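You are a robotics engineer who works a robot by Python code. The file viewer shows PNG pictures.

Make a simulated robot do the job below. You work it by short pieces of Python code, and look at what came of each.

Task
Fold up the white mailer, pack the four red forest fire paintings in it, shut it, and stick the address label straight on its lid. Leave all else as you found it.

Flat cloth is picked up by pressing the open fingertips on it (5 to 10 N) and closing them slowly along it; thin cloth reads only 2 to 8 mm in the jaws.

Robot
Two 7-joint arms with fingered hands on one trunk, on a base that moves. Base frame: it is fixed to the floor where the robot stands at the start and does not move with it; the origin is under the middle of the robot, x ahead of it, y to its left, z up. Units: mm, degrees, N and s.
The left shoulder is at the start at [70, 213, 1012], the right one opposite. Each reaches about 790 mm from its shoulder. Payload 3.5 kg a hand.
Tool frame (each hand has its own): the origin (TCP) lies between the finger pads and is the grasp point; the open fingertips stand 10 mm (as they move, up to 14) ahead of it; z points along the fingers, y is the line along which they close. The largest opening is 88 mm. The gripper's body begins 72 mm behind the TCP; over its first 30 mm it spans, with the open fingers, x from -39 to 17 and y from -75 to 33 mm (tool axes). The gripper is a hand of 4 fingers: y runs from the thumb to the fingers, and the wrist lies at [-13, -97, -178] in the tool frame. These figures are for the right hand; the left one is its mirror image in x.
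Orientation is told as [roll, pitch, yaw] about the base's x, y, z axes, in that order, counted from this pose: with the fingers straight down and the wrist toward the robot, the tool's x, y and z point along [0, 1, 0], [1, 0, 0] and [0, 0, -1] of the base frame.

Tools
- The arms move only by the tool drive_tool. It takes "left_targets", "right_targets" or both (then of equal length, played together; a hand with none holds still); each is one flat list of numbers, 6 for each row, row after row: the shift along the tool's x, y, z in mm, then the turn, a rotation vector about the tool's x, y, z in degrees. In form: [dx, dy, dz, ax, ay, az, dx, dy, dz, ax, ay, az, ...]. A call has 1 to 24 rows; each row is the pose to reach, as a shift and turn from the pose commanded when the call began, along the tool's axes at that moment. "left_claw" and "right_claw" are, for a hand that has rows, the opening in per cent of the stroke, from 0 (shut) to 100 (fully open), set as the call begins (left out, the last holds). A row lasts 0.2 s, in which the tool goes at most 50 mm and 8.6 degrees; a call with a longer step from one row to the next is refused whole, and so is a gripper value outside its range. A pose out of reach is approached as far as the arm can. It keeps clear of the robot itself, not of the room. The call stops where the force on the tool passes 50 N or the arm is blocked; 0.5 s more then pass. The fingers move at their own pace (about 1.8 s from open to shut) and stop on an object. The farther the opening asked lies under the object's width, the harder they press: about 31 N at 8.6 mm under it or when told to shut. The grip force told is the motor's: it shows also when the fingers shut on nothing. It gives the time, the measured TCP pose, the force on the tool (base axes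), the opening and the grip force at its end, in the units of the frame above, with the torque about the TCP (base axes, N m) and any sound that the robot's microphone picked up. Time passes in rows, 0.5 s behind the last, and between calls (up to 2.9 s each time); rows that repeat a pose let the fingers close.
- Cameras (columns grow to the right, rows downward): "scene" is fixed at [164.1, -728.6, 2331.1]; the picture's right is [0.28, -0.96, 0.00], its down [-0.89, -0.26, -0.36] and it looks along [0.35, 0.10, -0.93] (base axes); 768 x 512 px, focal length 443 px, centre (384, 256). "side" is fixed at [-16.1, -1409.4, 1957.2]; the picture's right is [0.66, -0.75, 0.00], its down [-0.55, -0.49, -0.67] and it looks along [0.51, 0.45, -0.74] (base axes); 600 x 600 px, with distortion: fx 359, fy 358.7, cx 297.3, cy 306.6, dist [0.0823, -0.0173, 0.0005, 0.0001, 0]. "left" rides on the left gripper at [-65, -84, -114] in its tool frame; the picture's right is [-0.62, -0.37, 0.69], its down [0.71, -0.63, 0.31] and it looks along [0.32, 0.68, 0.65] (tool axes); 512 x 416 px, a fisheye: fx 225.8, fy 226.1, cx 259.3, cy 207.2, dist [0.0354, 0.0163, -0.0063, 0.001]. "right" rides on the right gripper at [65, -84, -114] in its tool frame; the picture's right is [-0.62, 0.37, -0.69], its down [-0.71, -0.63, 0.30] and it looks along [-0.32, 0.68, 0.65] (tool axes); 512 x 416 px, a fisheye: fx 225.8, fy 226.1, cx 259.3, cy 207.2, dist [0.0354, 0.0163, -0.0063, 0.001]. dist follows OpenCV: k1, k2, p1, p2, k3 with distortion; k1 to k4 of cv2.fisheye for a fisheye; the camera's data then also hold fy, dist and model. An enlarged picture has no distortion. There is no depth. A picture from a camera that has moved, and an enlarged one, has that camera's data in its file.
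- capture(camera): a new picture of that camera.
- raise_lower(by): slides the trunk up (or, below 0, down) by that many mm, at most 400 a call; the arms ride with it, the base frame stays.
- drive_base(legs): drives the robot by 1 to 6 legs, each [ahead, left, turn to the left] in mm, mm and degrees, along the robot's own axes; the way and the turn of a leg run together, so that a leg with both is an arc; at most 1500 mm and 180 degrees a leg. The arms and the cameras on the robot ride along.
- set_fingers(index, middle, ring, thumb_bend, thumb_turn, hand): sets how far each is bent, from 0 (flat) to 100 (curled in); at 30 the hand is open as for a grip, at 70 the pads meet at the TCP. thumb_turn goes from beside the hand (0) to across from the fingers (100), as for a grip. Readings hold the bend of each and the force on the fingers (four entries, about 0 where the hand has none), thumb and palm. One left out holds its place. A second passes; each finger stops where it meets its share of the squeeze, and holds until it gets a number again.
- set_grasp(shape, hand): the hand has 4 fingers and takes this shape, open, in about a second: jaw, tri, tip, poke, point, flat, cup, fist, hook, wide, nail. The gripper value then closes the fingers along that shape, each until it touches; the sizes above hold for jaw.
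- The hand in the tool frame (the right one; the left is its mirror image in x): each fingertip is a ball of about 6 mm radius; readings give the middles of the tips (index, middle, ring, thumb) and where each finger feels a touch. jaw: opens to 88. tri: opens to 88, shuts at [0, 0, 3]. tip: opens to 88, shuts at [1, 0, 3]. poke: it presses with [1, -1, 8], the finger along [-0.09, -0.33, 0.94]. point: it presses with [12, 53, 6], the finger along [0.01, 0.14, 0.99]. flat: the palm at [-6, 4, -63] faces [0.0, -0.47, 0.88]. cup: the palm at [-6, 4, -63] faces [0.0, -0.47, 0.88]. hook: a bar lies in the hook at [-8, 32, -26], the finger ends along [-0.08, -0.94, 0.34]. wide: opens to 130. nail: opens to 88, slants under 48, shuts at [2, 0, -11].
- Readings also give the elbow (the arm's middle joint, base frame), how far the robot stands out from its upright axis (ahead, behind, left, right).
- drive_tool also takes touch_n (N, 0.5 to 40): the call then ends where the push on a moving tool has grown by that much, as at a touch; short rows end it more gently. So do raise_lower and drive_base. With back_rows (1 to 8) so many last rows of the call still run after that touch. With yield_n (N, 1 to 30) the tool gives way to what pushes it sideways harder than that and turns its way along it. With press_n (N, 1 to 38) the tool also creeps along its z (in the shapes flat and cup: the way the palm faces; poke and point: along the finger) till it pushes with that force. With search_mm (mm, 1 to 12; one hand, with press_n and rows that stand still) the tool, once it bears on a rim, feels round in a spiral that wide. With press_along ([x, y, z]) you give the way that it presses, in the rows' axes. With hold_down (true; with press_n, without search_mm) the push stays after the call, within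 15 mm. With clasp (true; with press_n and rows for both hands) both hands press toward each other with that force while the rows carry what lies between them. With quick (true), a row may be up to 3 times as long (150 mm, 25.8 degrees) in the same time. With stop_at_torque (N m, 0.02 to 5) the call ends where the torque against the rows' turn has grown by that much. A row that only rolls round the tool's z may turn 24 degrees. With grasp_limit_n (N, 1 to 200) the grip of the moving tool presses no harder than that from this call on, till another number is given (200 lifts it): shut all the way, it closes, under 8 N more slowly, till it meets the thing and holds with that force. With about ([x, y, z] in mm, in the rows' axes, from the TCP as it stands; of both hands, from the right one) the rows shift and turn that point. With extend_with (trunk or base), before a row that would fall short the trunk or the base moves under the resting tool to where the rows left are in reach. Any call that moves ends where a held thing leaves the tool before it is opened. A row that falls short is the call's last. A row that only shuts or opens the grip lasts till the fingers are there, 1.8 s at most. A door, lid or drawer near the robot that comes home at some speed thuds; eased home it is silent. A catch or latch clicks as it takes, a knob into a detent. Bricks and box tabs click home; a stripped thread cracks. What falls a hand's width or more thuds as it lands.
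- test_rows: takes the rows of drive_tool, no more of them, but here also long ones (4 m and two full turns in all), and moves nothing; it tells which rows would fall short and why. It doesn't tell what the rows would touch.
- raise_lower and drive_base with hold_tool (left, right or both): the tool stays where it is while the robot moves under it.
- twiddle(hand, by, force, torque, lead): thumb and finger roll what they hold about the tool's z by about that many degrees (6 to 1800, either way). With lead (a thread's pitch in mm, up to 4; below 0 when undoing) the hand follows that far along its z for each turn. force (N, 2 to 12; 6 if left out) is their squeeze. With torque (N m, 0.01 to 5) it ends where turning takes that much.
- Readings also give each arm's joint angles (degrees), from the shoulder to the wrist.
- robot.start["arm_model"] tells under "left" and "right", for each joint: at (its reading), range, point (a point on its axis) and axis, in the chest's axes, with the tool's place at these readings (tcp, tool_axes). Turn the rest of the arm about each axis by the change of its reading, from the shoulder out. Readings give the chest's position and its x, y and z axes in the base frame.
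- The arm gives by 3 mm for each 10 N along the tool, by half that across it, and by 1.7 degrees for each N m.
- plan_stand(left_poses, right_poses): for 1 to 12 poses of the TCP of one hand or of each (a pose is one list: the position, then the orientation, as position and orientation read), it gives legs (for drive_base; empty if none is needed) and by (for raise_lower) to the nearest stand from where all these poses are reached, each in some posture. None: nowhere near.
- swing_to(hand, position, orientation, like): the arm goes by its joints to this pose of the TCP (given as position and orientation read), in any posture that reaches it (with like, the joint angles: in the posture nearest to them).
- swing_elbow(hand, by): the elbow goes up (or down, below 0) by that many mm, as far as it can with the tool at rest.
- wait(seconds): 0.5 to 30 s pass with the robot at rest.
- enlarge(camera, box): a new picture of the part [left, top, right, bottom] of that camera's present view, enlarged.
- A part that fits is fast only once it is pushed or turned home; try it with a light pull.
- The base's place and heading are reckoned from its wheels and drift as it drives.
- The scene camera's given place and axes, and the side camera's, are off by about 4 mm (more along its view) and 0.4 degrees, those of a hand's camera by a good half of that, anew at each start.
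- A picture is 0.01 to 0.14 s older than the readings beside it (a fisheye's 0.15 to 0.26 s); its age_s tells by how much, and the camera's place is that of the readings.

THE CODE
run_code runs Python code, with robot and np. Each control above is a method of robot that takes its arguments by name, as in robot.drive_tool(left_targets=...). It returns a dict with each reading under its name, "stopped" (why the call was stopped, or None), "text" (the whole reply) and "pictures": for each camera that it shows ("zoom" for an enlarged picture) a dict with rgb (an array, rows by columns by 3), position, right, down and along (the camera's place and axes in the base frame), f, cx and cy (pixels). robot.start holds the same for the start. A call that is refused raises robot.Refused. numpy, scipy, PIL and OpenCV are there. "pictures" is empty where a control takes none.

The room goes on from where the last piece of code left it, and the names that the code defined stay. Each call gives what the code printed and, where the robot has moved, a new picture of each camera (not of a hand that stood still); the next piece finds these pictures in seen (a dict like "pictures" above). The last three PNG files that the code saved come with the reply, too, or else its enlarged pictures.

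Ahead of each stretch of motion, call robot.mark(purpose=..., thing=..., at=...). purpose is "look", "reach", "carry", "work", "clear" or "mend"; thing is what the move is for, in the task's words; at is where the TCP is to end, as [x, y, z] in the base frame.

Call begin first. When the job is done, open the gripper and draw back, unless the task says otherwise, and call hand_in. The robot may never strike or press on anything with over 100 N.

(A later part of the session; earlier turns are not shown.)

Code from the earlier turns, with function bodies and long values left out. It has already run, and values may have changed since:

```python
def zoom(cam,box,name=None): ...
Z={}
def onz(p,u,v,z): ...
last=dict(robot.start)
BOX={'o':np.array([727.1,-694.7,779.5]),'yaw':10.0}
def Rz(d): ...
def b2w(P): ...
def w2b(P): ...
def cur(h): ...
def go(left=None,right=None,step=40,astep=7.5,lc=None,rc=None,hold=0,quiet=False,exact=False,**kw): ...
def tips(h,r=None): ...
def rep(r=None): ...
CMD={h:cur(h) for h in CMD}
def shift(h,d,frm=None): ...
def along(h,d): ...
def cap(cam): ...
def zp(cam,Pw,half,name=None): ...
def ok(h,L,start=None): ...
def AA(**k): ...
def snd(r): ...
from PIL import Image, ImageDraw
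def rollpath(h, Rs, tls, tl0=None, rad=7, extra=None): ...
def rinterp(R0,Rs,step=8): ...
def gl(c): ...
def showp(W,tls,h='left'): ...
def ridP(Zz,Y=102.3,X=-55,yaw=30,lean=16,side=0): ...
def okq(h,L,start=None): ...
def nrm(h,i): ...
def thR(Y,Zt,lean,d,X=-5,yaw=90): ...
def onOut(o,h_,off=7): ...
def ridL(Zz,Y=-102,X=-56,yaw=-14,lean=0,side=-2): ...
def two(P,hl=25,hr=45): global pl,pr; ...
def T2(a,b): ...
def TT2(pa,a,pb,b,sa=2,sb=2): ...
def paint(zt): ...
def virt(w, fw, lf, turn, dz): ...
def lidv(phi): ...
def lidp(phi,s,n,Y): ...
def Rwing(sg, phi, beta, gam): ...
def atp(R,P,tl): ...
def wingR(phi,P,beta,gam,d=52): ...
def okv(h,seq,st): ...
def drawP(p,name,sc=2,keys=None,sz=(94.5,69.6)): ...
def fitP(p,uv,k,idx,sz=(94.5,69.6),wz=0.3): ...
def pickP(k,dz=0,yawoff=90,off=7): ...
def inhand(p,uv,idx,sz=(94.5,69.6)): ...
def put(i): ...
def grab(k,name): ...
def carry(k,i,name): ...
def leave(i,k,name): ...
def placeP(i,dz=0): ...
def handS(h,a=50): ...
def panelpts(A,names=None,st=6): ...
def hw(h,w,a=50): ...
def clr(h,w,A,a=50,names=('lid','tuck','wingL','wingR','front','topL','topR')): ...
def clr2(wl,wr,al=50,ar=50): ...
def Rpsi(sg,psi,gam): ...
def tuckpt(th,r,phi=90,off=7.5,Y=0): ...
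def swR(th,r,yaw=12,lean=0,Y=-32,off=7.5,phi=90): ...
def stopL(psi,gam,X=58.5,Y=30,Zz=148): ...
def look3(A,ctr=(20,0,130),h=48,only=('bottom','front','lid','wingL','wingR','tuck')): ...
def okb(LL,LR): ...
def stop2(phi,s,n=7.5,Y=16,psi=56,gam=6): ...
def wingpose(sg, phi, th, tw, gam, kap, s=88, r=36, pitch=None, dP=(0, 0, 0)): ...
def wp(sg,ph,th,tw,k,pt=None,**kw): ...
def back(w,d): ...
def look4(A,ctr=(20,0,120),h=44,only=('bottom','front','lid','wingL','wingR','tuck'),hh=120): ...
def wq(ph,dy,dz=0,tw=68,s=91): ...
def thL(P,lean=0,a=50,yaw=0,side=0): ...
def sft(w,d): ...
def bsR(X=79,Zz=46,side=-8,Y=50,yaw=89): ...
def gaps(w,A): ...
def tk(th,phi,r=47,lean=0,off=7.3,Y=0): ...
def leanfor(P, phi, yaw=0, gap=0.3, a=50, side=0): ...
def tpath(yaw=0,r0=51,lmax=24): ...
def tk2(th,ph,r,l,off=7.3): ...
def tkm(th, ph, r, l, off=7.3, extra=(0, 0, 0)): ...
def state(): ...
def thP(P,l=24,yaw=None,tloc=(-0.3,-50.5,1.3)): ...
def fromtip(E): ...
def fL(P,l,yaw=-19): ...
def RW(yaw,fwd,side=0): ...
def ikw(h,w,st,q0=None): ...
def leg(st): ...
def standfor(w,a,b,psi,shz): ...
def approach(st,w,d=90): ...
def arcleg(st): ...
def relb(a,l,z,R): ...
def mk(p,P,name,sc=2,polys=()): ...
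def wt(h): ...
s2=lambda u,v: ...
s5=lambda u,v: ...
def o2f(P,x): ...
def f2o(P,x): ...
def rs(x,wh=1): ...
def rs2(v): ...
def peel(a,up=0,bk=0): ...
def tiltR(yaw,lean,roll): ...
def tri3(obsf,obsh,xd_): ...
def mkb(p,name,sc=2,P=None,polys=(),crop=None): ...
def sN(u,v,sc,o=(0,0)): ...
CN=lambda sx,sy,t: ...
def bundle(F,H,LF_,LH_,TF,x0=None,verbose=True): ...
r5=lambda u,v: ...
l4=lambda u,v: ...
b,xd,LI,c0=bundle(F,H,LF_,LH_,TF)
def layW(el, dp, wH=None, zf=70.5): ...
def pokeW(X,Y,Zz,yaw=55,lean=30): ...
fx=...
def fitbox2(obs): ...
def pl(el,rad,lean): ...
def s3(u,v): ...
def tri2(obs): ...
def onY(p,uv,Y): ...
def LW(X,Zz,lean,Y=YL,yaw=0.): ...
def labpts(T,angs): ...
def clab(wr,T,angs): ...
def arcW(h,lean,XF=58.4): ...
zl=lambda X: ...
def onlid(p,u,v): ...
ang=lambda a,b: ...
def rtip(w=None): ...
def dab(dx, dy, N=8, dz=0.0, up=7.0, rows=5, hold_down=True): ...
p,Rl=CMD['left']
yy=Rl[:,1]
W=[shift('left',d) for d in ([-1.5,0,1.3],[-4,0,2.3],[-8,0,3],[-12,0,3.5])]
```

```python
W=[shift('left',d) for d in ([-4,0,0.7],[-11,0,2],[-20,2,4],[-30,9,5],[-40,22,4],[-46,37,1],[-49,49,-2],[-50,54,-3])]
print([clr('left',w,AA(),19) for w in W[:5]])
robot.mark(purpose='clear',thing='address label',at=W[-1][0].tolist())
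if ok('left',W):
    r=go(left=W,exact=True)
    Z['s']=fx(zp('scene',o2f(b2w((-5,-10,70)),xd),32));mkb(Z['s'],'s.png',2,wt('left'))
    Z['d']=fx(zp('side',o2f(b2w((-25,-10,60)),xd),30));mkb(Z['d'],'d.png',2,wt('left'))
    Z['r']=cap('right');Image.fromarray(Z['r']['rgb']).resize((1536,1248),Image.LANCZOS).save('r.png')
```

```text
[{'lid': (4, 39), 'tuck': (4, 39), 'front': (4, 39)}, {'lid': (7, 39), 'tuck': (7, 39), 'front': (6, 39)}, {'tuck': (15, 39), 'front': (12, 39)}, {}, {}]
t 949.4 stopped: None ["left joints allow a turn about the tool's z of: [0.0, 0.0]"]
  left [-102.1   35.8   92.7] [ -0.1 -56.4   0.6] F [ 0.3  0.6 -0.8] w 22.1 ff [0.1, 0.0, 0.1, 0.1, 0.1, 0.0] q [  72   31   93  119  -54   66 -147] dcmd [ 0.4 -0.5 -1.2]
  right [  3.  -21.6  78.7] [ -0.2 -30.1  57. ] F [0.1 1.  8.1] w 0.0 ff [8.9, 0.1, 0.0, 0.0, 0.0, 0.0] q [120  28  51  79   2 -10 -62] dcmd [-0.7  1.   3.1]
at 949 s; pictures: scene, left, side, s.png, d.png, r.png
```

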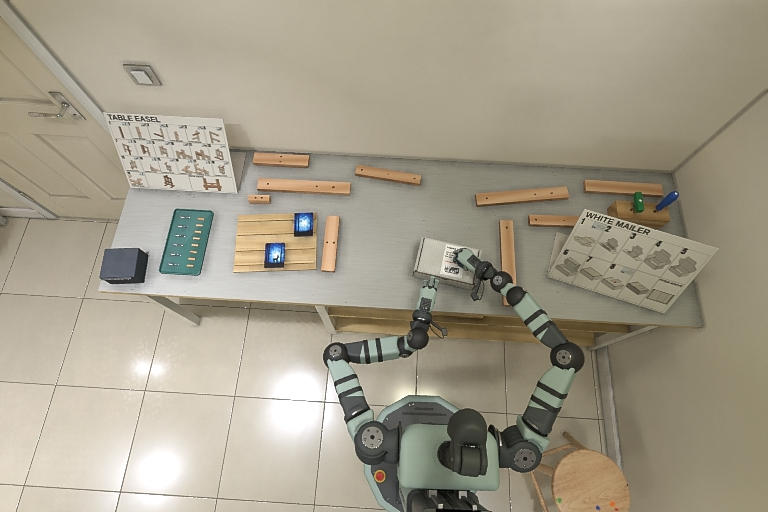

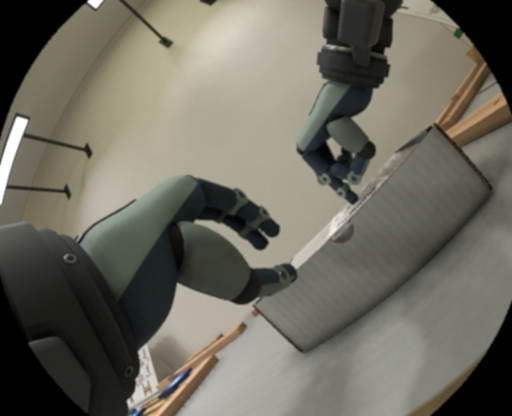

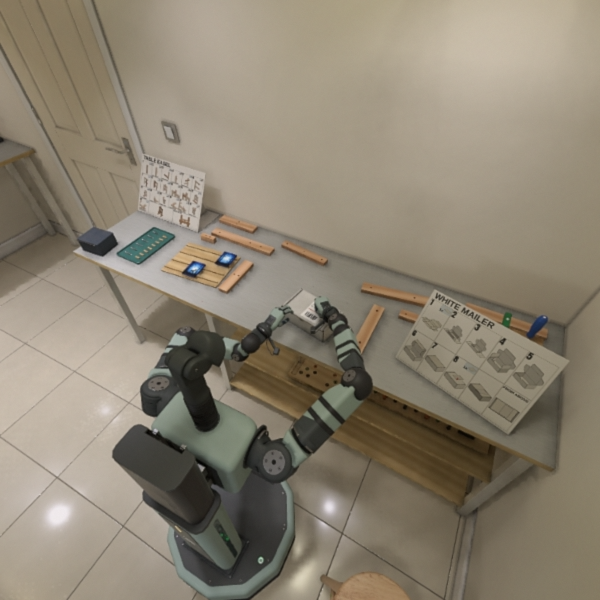

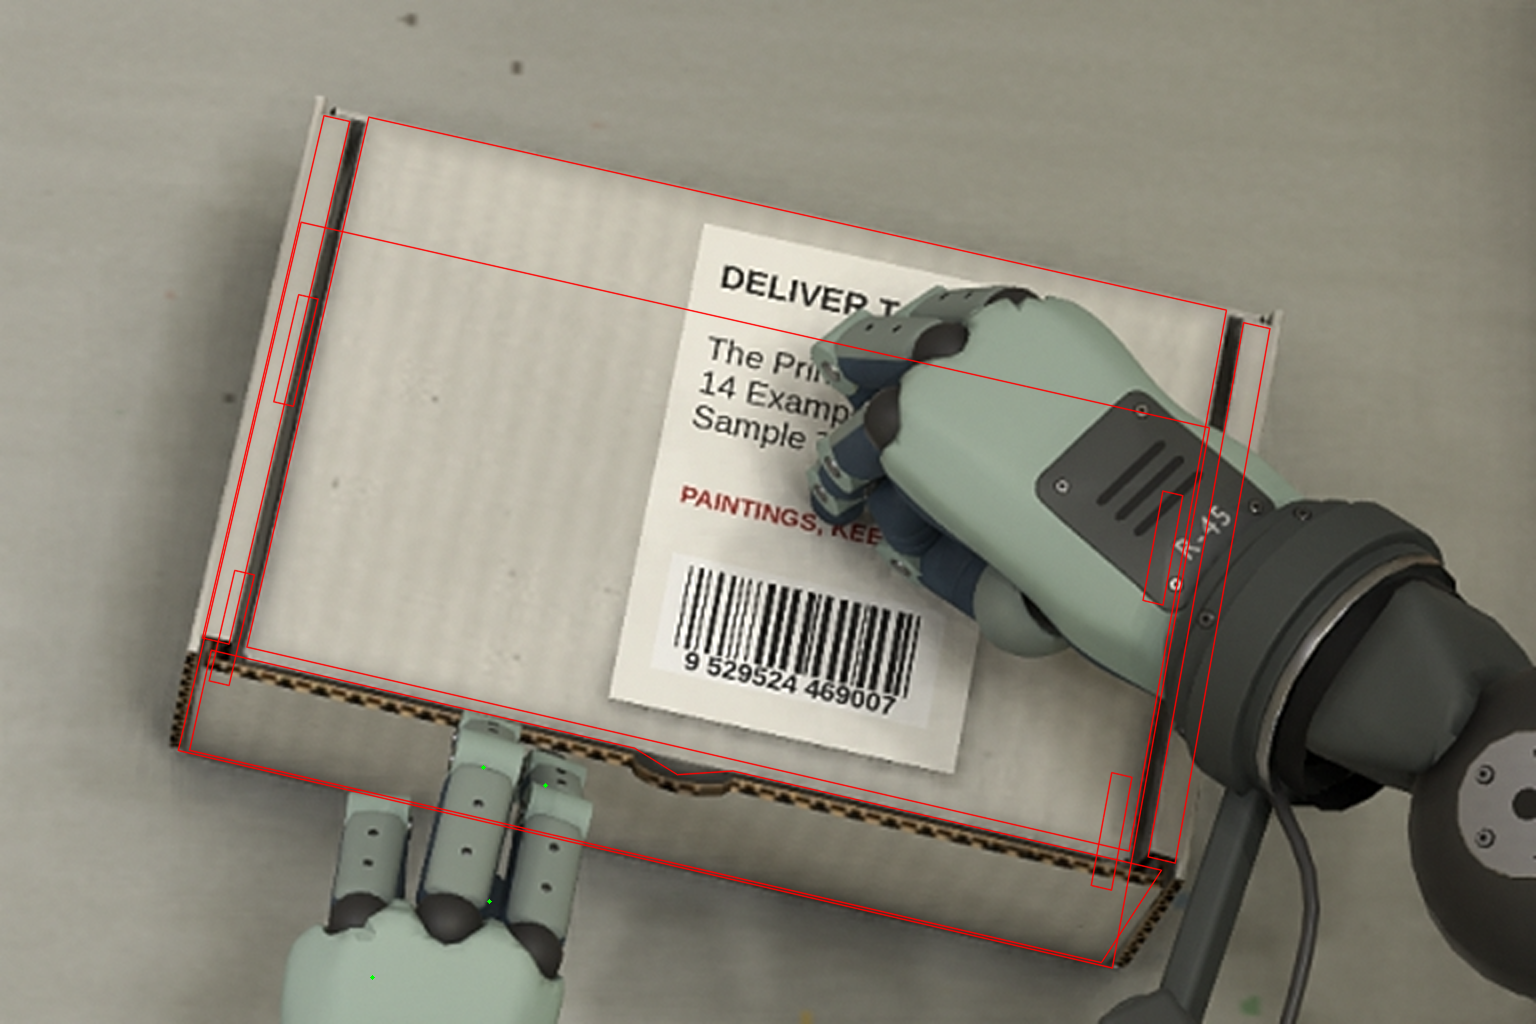

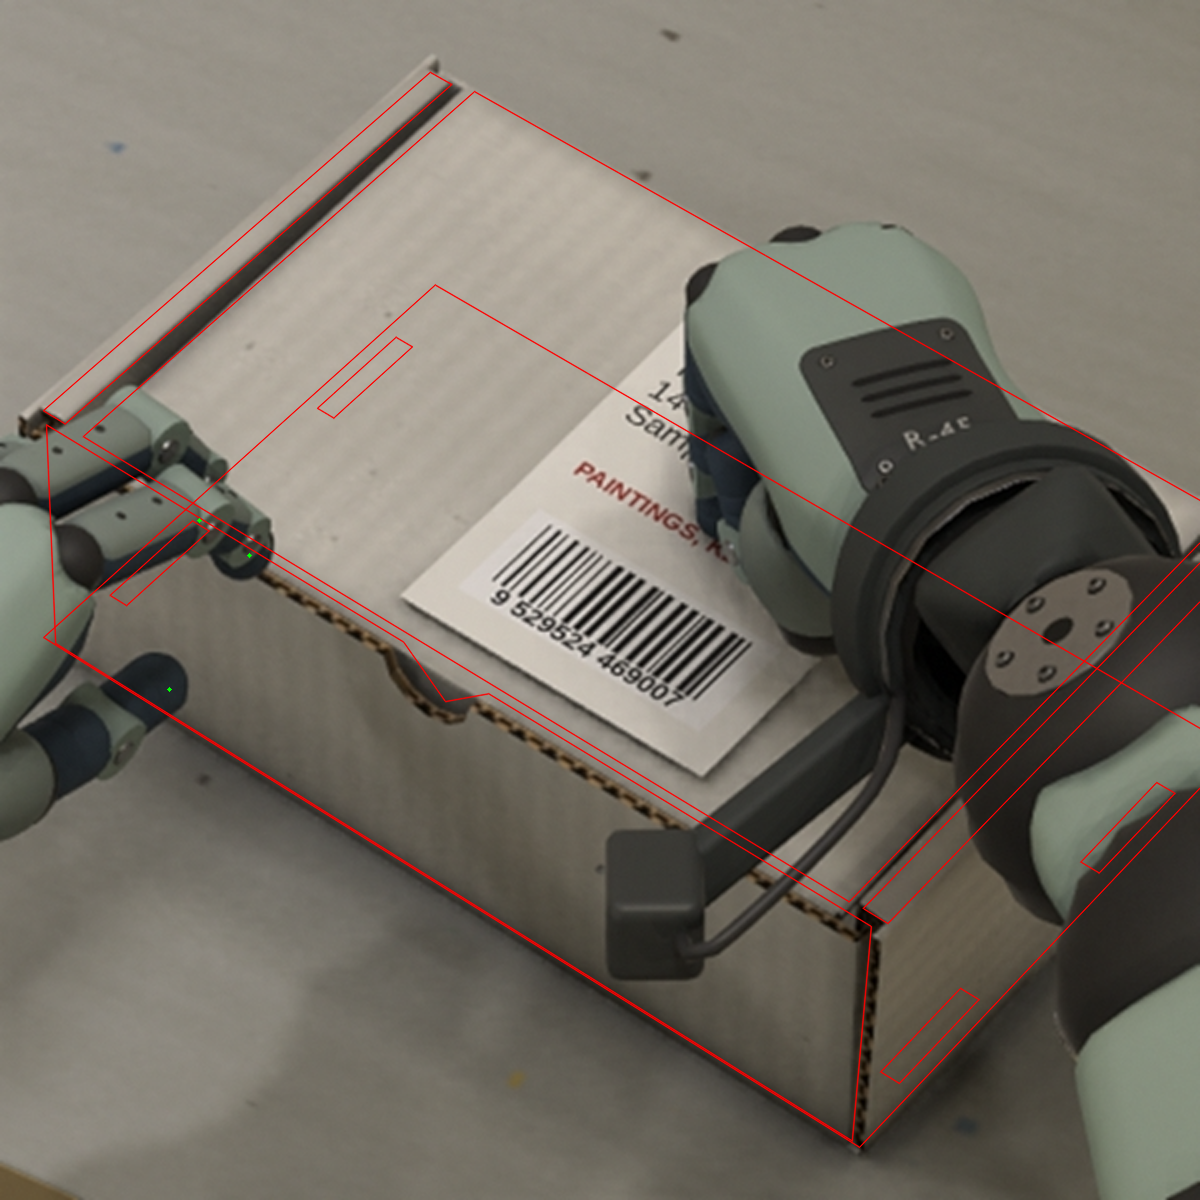

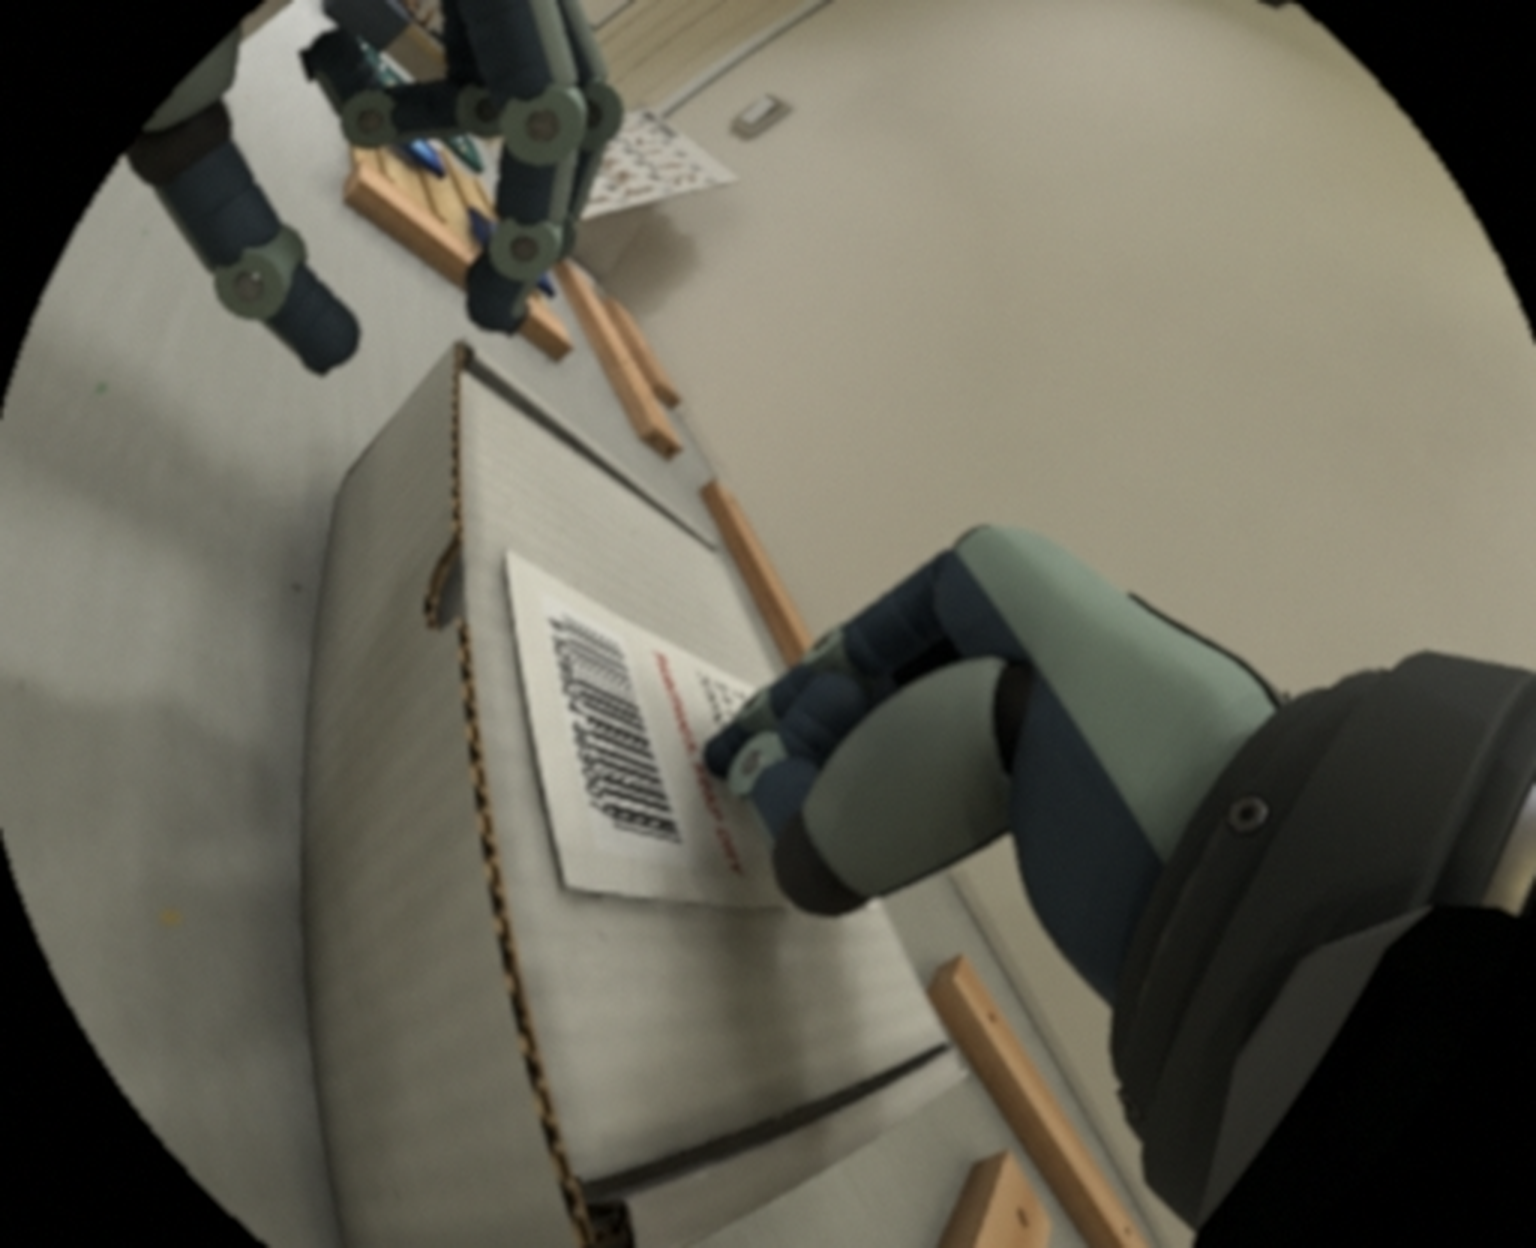

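```python
a=zoom('scene',[600,250,700,317],None);b=zoom('side',[470,370,540,440],None)
def RGB(p): return p['rgb'] if isinstance(p,dict) else p
Image.fromarray(RGB(a)).resize((1536,1024),Image.LANCZOS).save('a.png');Image.fromarray(RGB(b)).resize((1200,1200),Image.LANCZOS).save('b.png')
Z['z']=fx(zp('scene',o2f(b2w((-40,0,60)),xd),26));Image.fromarray(Z['z']['rgb']).resize((1536,1024),Image.LANCZOS).save('z.png')
print(last['right_fingertips'],tips('right').round(1))
```

```text
[[3.0, -6.1, 0.1], [-7.4, -3.9, -39.6], [-20.5, -6.4, -46.0], [5.4, -2.0, -33.2]] [[ -2.4 -24.4  75.5]
 [ -3.6 -45.1 111. ]
 [  4.4 -56.7 115.3]
 [-11.7 -34.  106.4]]
at 949 s; pictures: a.png, b.png, z.png
```

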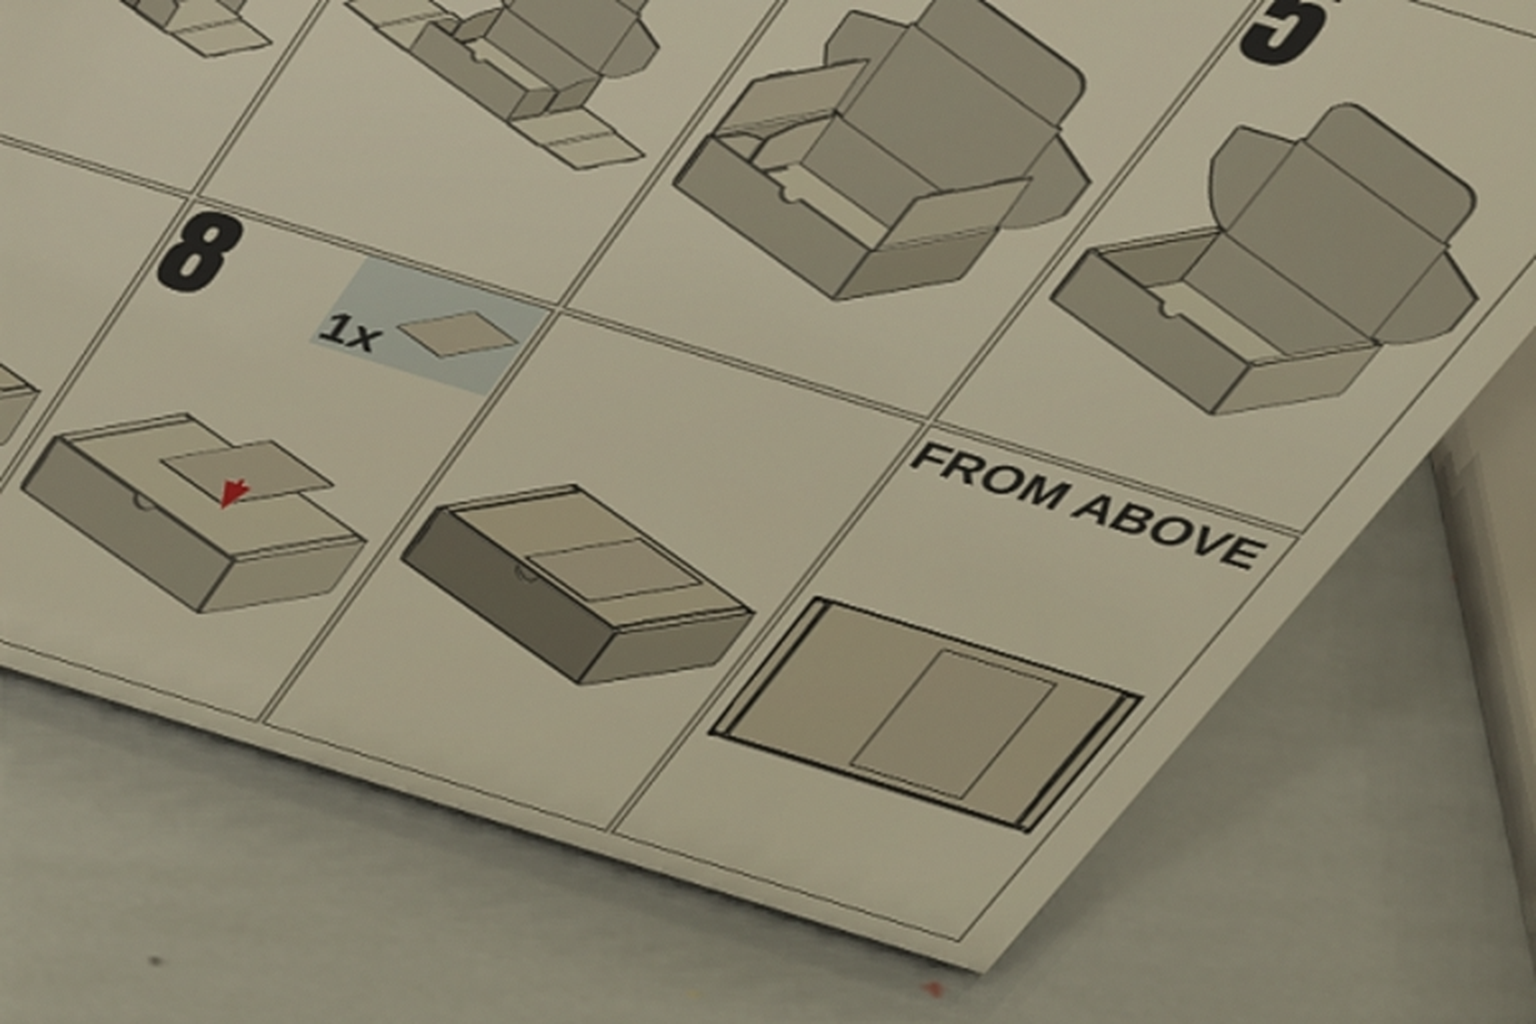

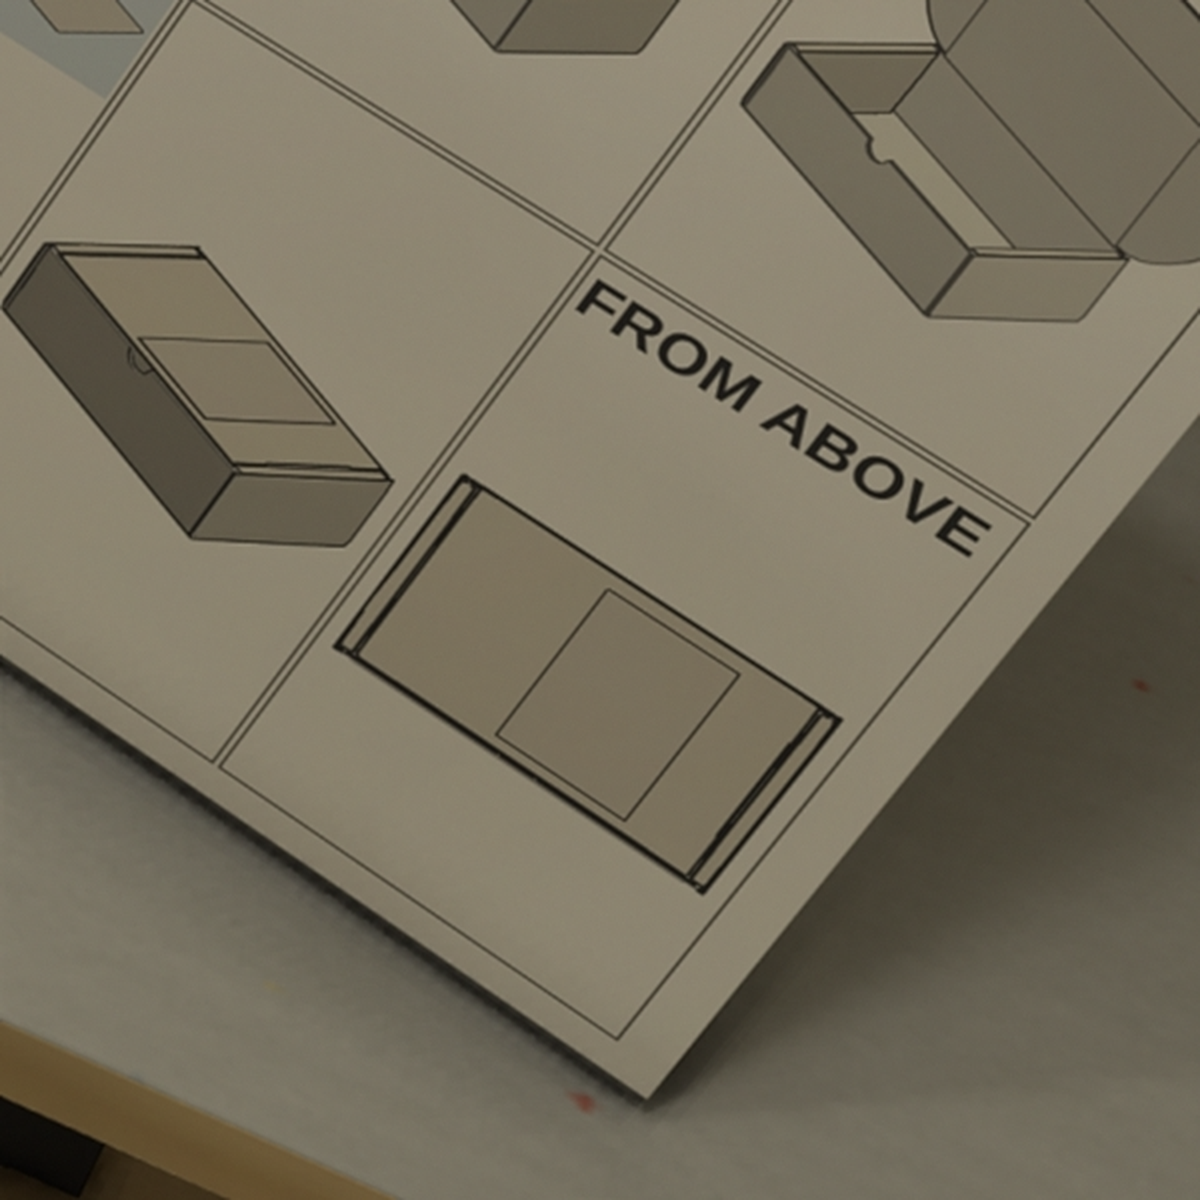

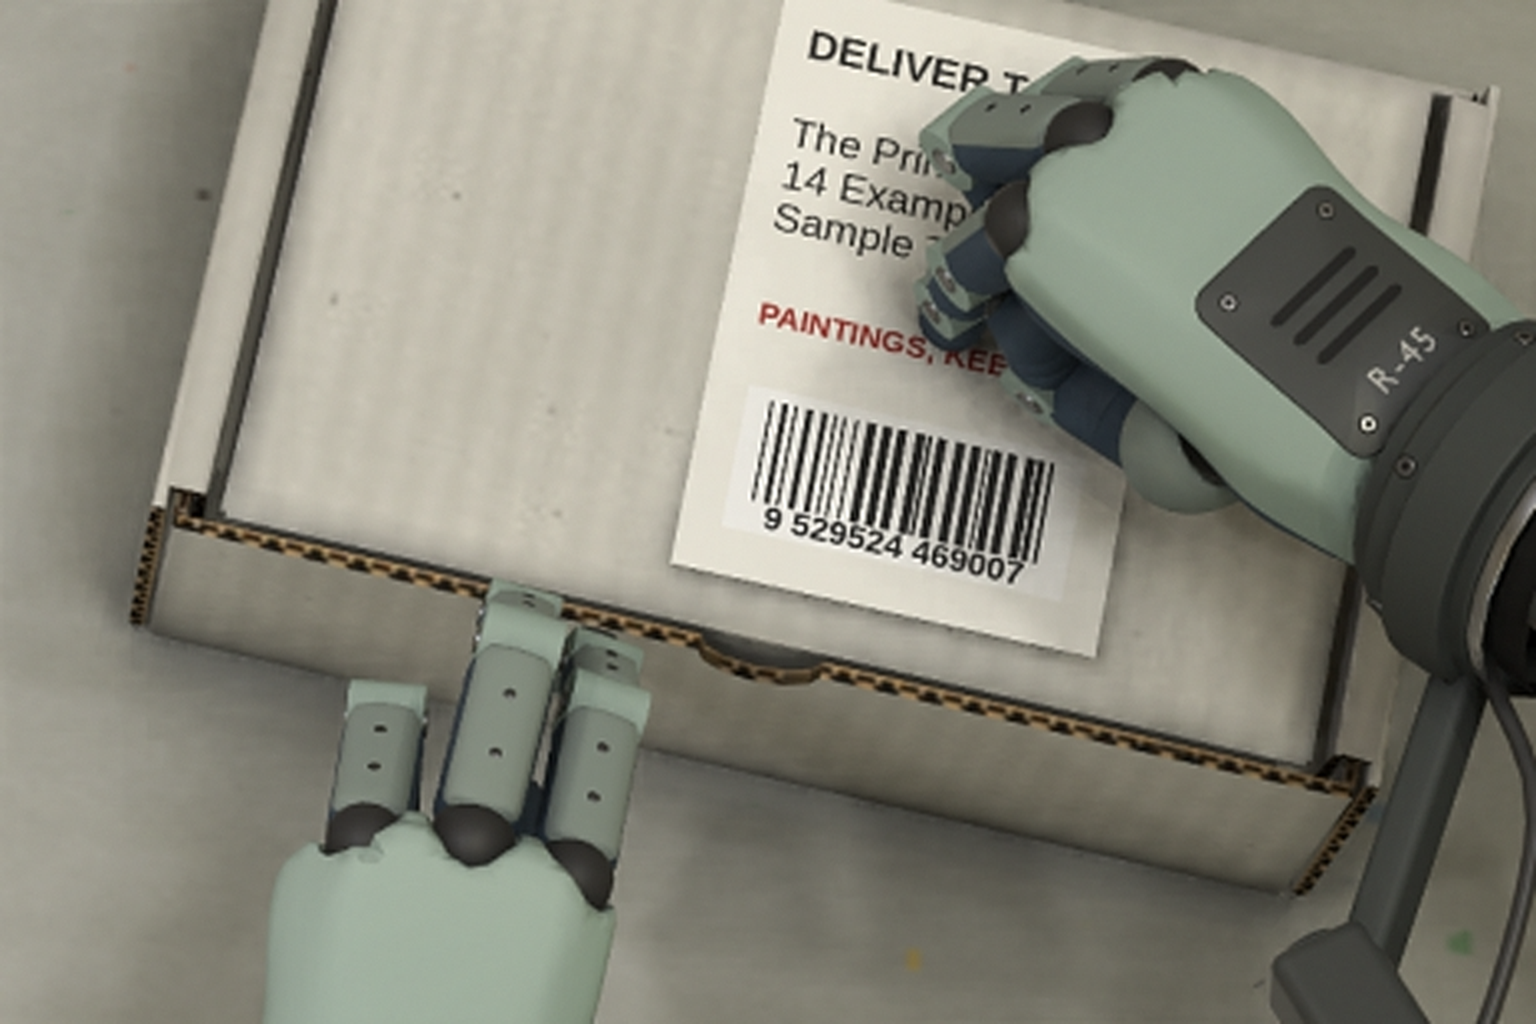

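```python
p=Z['z']
for nm,uv,z in [('top L',(172,522),70.5),('bot L',(150,626),0.5),('top R',(1352,793),70.5),('bot R',(1290,890),0.5),('lid FL',(222,512),68),('lid FR',(1313,763),68)]: print(nm,w2b(onz(p,*s2(*uv),BOX['o'][2]+z)).round(1))
CMD['right']=cur('right')
print(clr2(cur('left'),shift('right',[-47,28,0]),19,6),okq('right',[shift('right',d) for d in ([-38,1,3],[-44,26,3],[0,27,3],[42,27,3],[42,-25,3],[0,-25,3],[-44,-25,3])]))
robot.mark(purpose='work',thing='address label',at=shift('right',[-38,1,-2])[0].tolist())
r=dab(-38,1,8,dz=-1.5,up=8);rep()
Z['s']=fx(zp('scene',o2f(b2w((-5,-10,70)),xd),32));mkb(Z['s'],'s.png',2,wt('left'))
Z['r']=cap('right');Image.fromarray(Z['r']['rgb']).resize((1536,1248),Image.LANCZOS).save('r.png')
```

```text
top L [-70.  105.8  70.5]
bot L [-65.7 105.8   0.5]
top R [ -69.5 -105.7   70.5]
bot R [ -65.5 -107.5    0.5]
lid FL [-65.1  97.6  68. ]
lid FR [-64.8 -98.4  68. ]
34 every row is in reach
tip [-33.2 -18.9  67.4] F [-0.8 -1.6  7.1] ff [7.3, 0.0, 0.0, 0.0, 0.1, 0.0] None []
t 952.1 stopped: None ["right joints allow a turn about the tool's z of: [120.0, -90.0]"]
  left [-101.8   35.4   92.6] [  0.  -56.4   0.6] F [0.4 0.4 0.3] w 22.1 ff [0.0, 0.1, 0.0, 0.0, 0.0, 0.1] q [  72   31   93  119  -54   66 -147] dcmd [ 0.7 -0.9 -1.3]
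  right [-34.1 -22.   74.8] [ -0.1 -29.9  56.8] F [-0.8 -1.6  7.1] w 0.0 ff [7.3, 0.0, 0.0, 0.0, 0.1, 0.0] q [124  31  50  91   3  -3 -61] dcmd [0. 0. 0.]
at 952 s; pictures: scene, right, side, s.png, r.png
```

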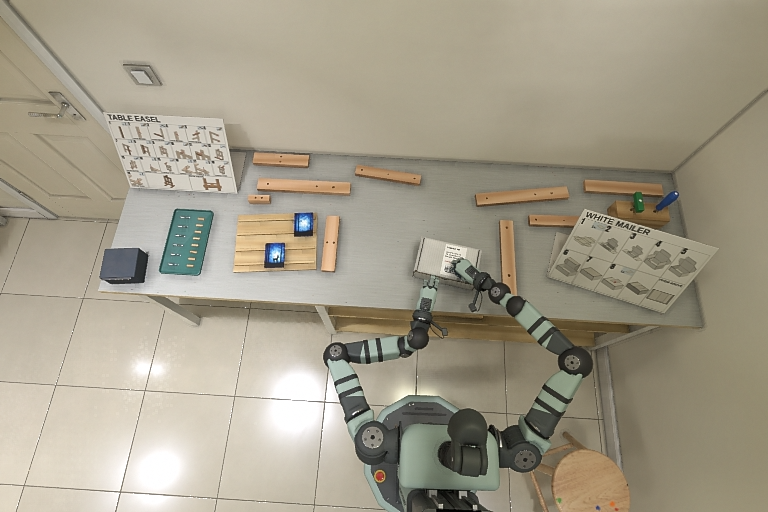

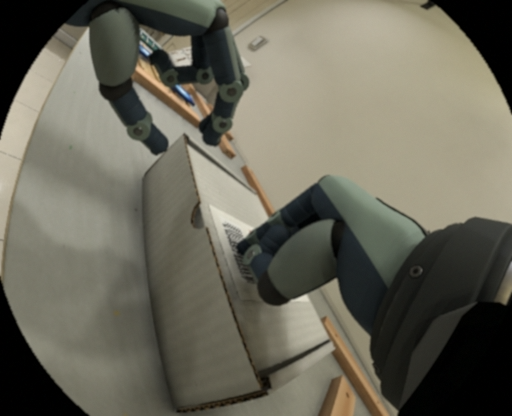

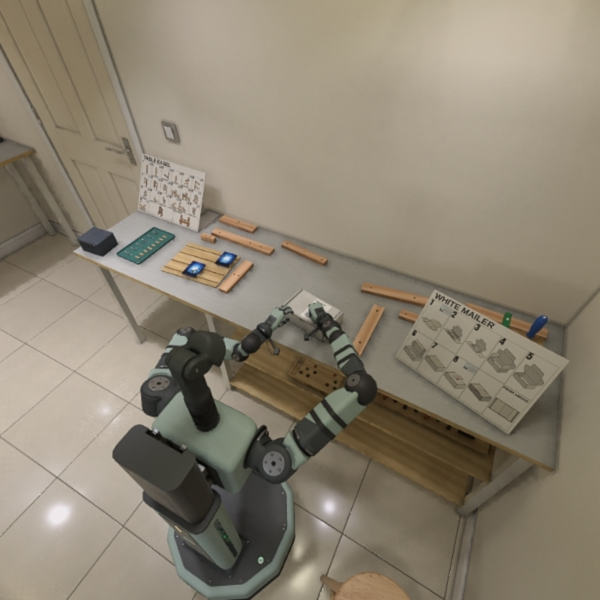

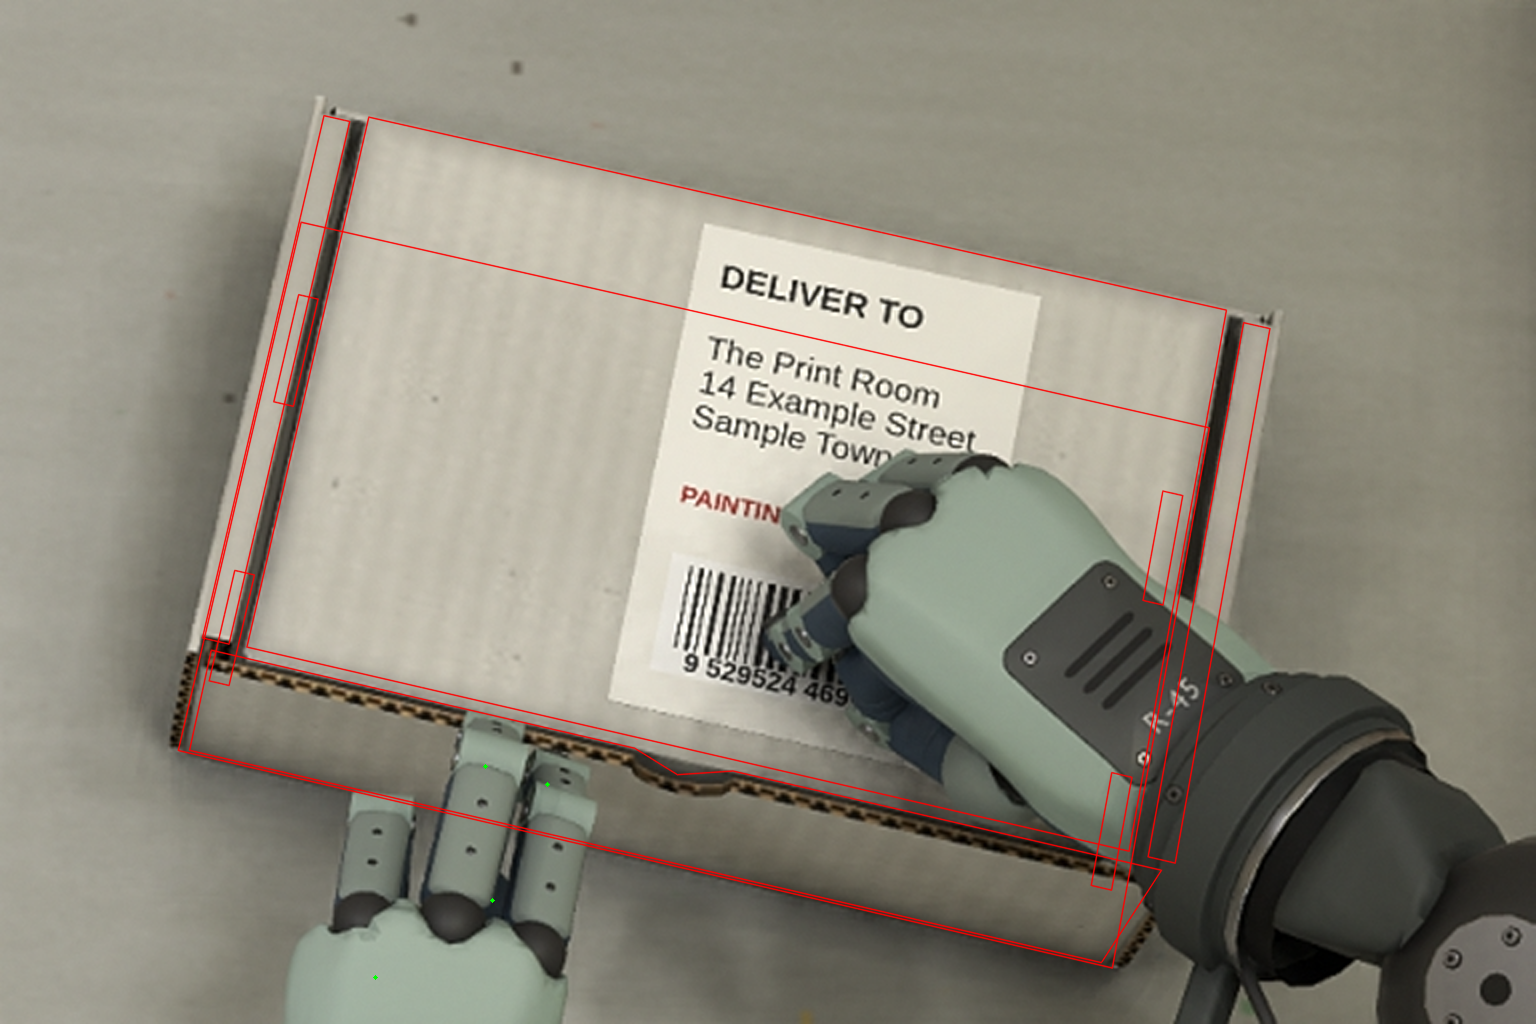

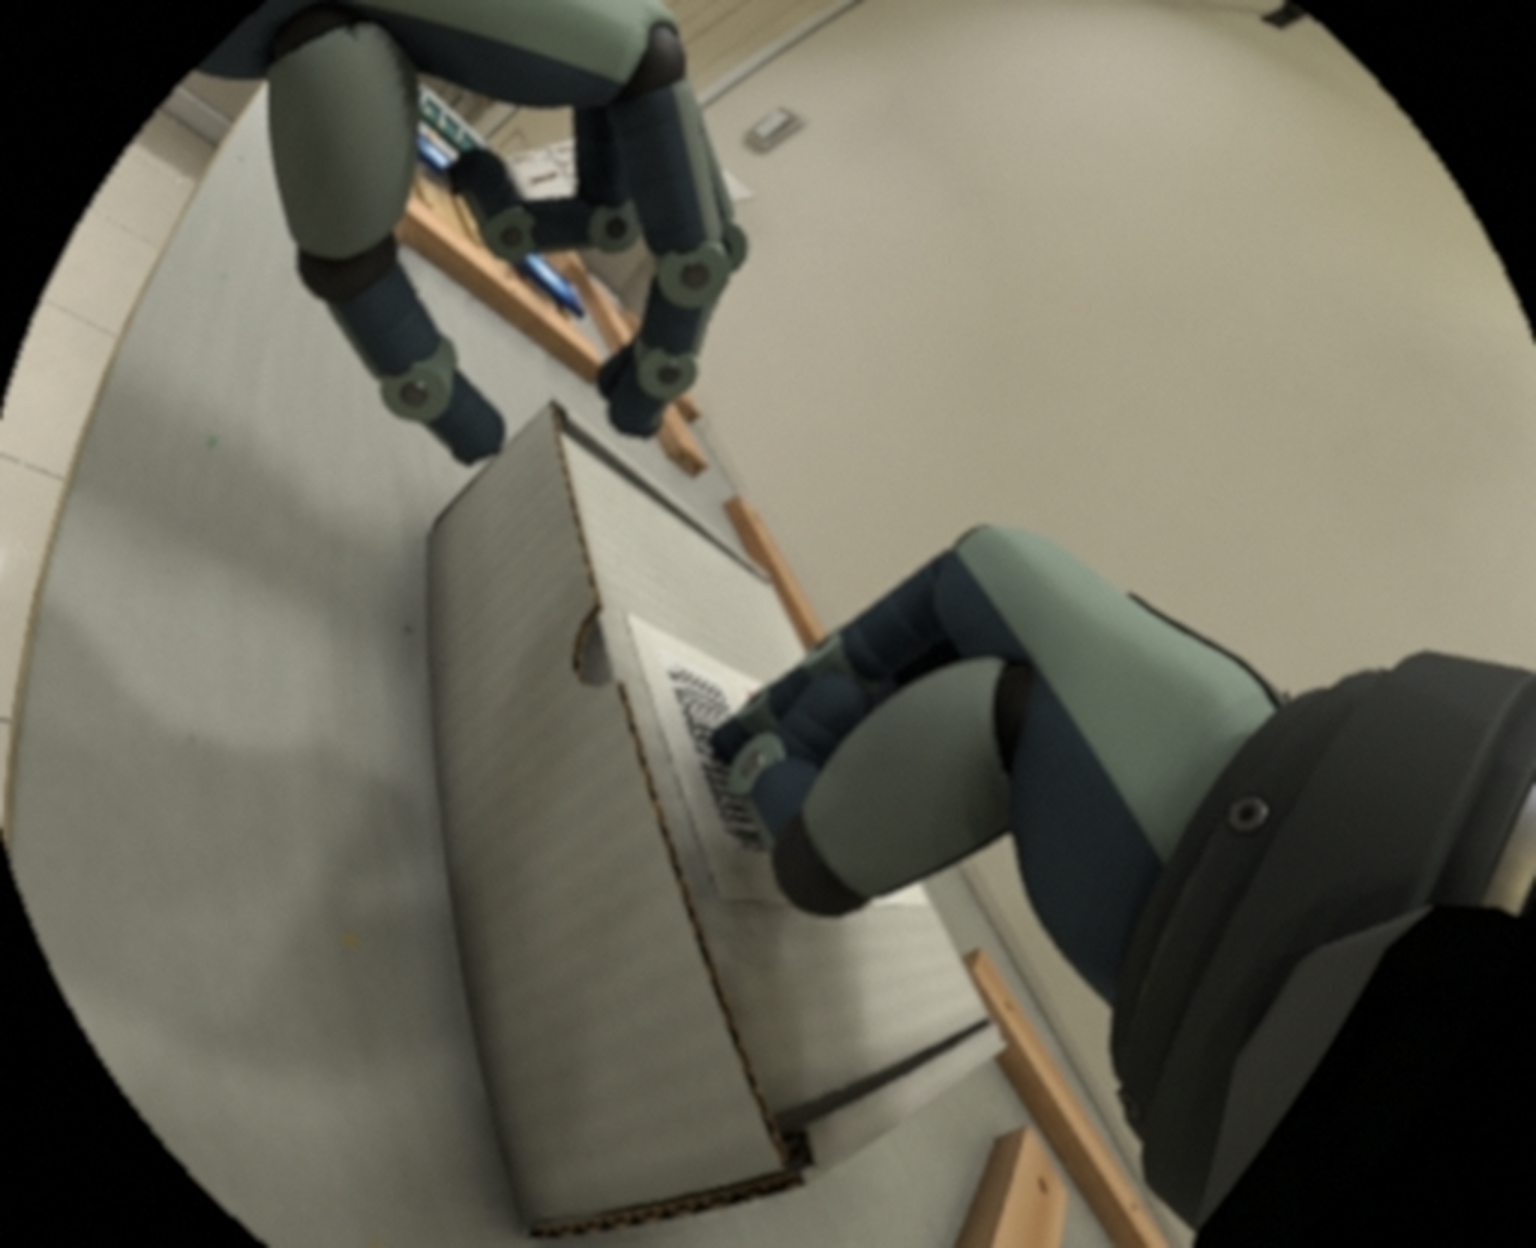

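```python
c=w2b(cur('left')[0]);CMD['left']=cur('left');d=np.array([-75,39,78.])-c
W=[shift('left',d*[f,f,g]) for f,g in ((.12,.2),(.4,.6),(.72,.9),(.93,1),(1,1))]
W2=[sft(W[-1],[k,0,0]) for k in (3,5.5,7.5,9,10.5,12)]
print(clr2(W2[-1],cur('right'),19,6),clr('left',W[-1],AA(),19),clr('left',W2[-1],AA(),19))
robot.mark(purpose='mend',thing='white mailer front wall',at=W2[-2][0].tolist())
if ok('left',W+W2):
    r=go(left=W,exact=True,quiet=True)
    if not r['stopped']: r=go(left=W2,exact=True,touch_n=3)
    print(tips('left').round(1),last['left_touch'])
    Z['z']=fx(zp('scene',o2f(b2w((-40,0,60)),xd),26));Image.fromarray(Z['z']['rgb']).resize((1536,1024),Image.LANCZOS).save('z.png')
    Z['r']=cap('right');Image.fromarray(Z['r']['rgb']).resize((1536,1248),Image.LANCZOS).save('r.png')
```

```text
36 {'lid': (14, 39), 'tuck': (12, 39), 'front': (9, 39)} {'lid': (4, 39), 'tuck': (1, 39), 'front': (-3, 39)}
t 955.3 stopped: stopped in row 6 (left hand): the force on the tool changed by as much as was asked; the commanded pose now lies on the row's line, as far along as the tool got ["left joints allow a turn about the tool's z of: [180.0, -20.0]", "stopped in row 6 (left hand): the force on the tool changed by as much as was asked; the commanded pose now lies on the row's line, as far along as the tool got"]
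  left [-66.3  38.8  77.7] [ -0.  -56.3   0.6] F [-3.2 -0.3  0.1] w 20.6 ff [0.1, 0.0, 0.1, 0.1, 2.4, 0.1] q [  68   30   98  111  -40   60 -137] dcmd [0. 0. 0.]
  right [-35.7 -21.4  75.3] [ -0.2 -30.   56.9] F [ 1.2 -0.1  6.5] w 0.0 ff [6.8, 0.0, 0.0, 0.0, 0.0, 0.0] q [123  31  50  91   3  -2 -61] dcmd [-1.7  0.6  0.5]
[[ -55.4   32.6   89.2]
 [ -54.6   46.1   89.2]
 [-108.7   59.6   98.8]
 [ -73.9   38.7   61.7]] [None, None, None, [0.6, -14.1, 6.2]]
at 955 s; pictures: scene, left, side, z.png, r.png
```

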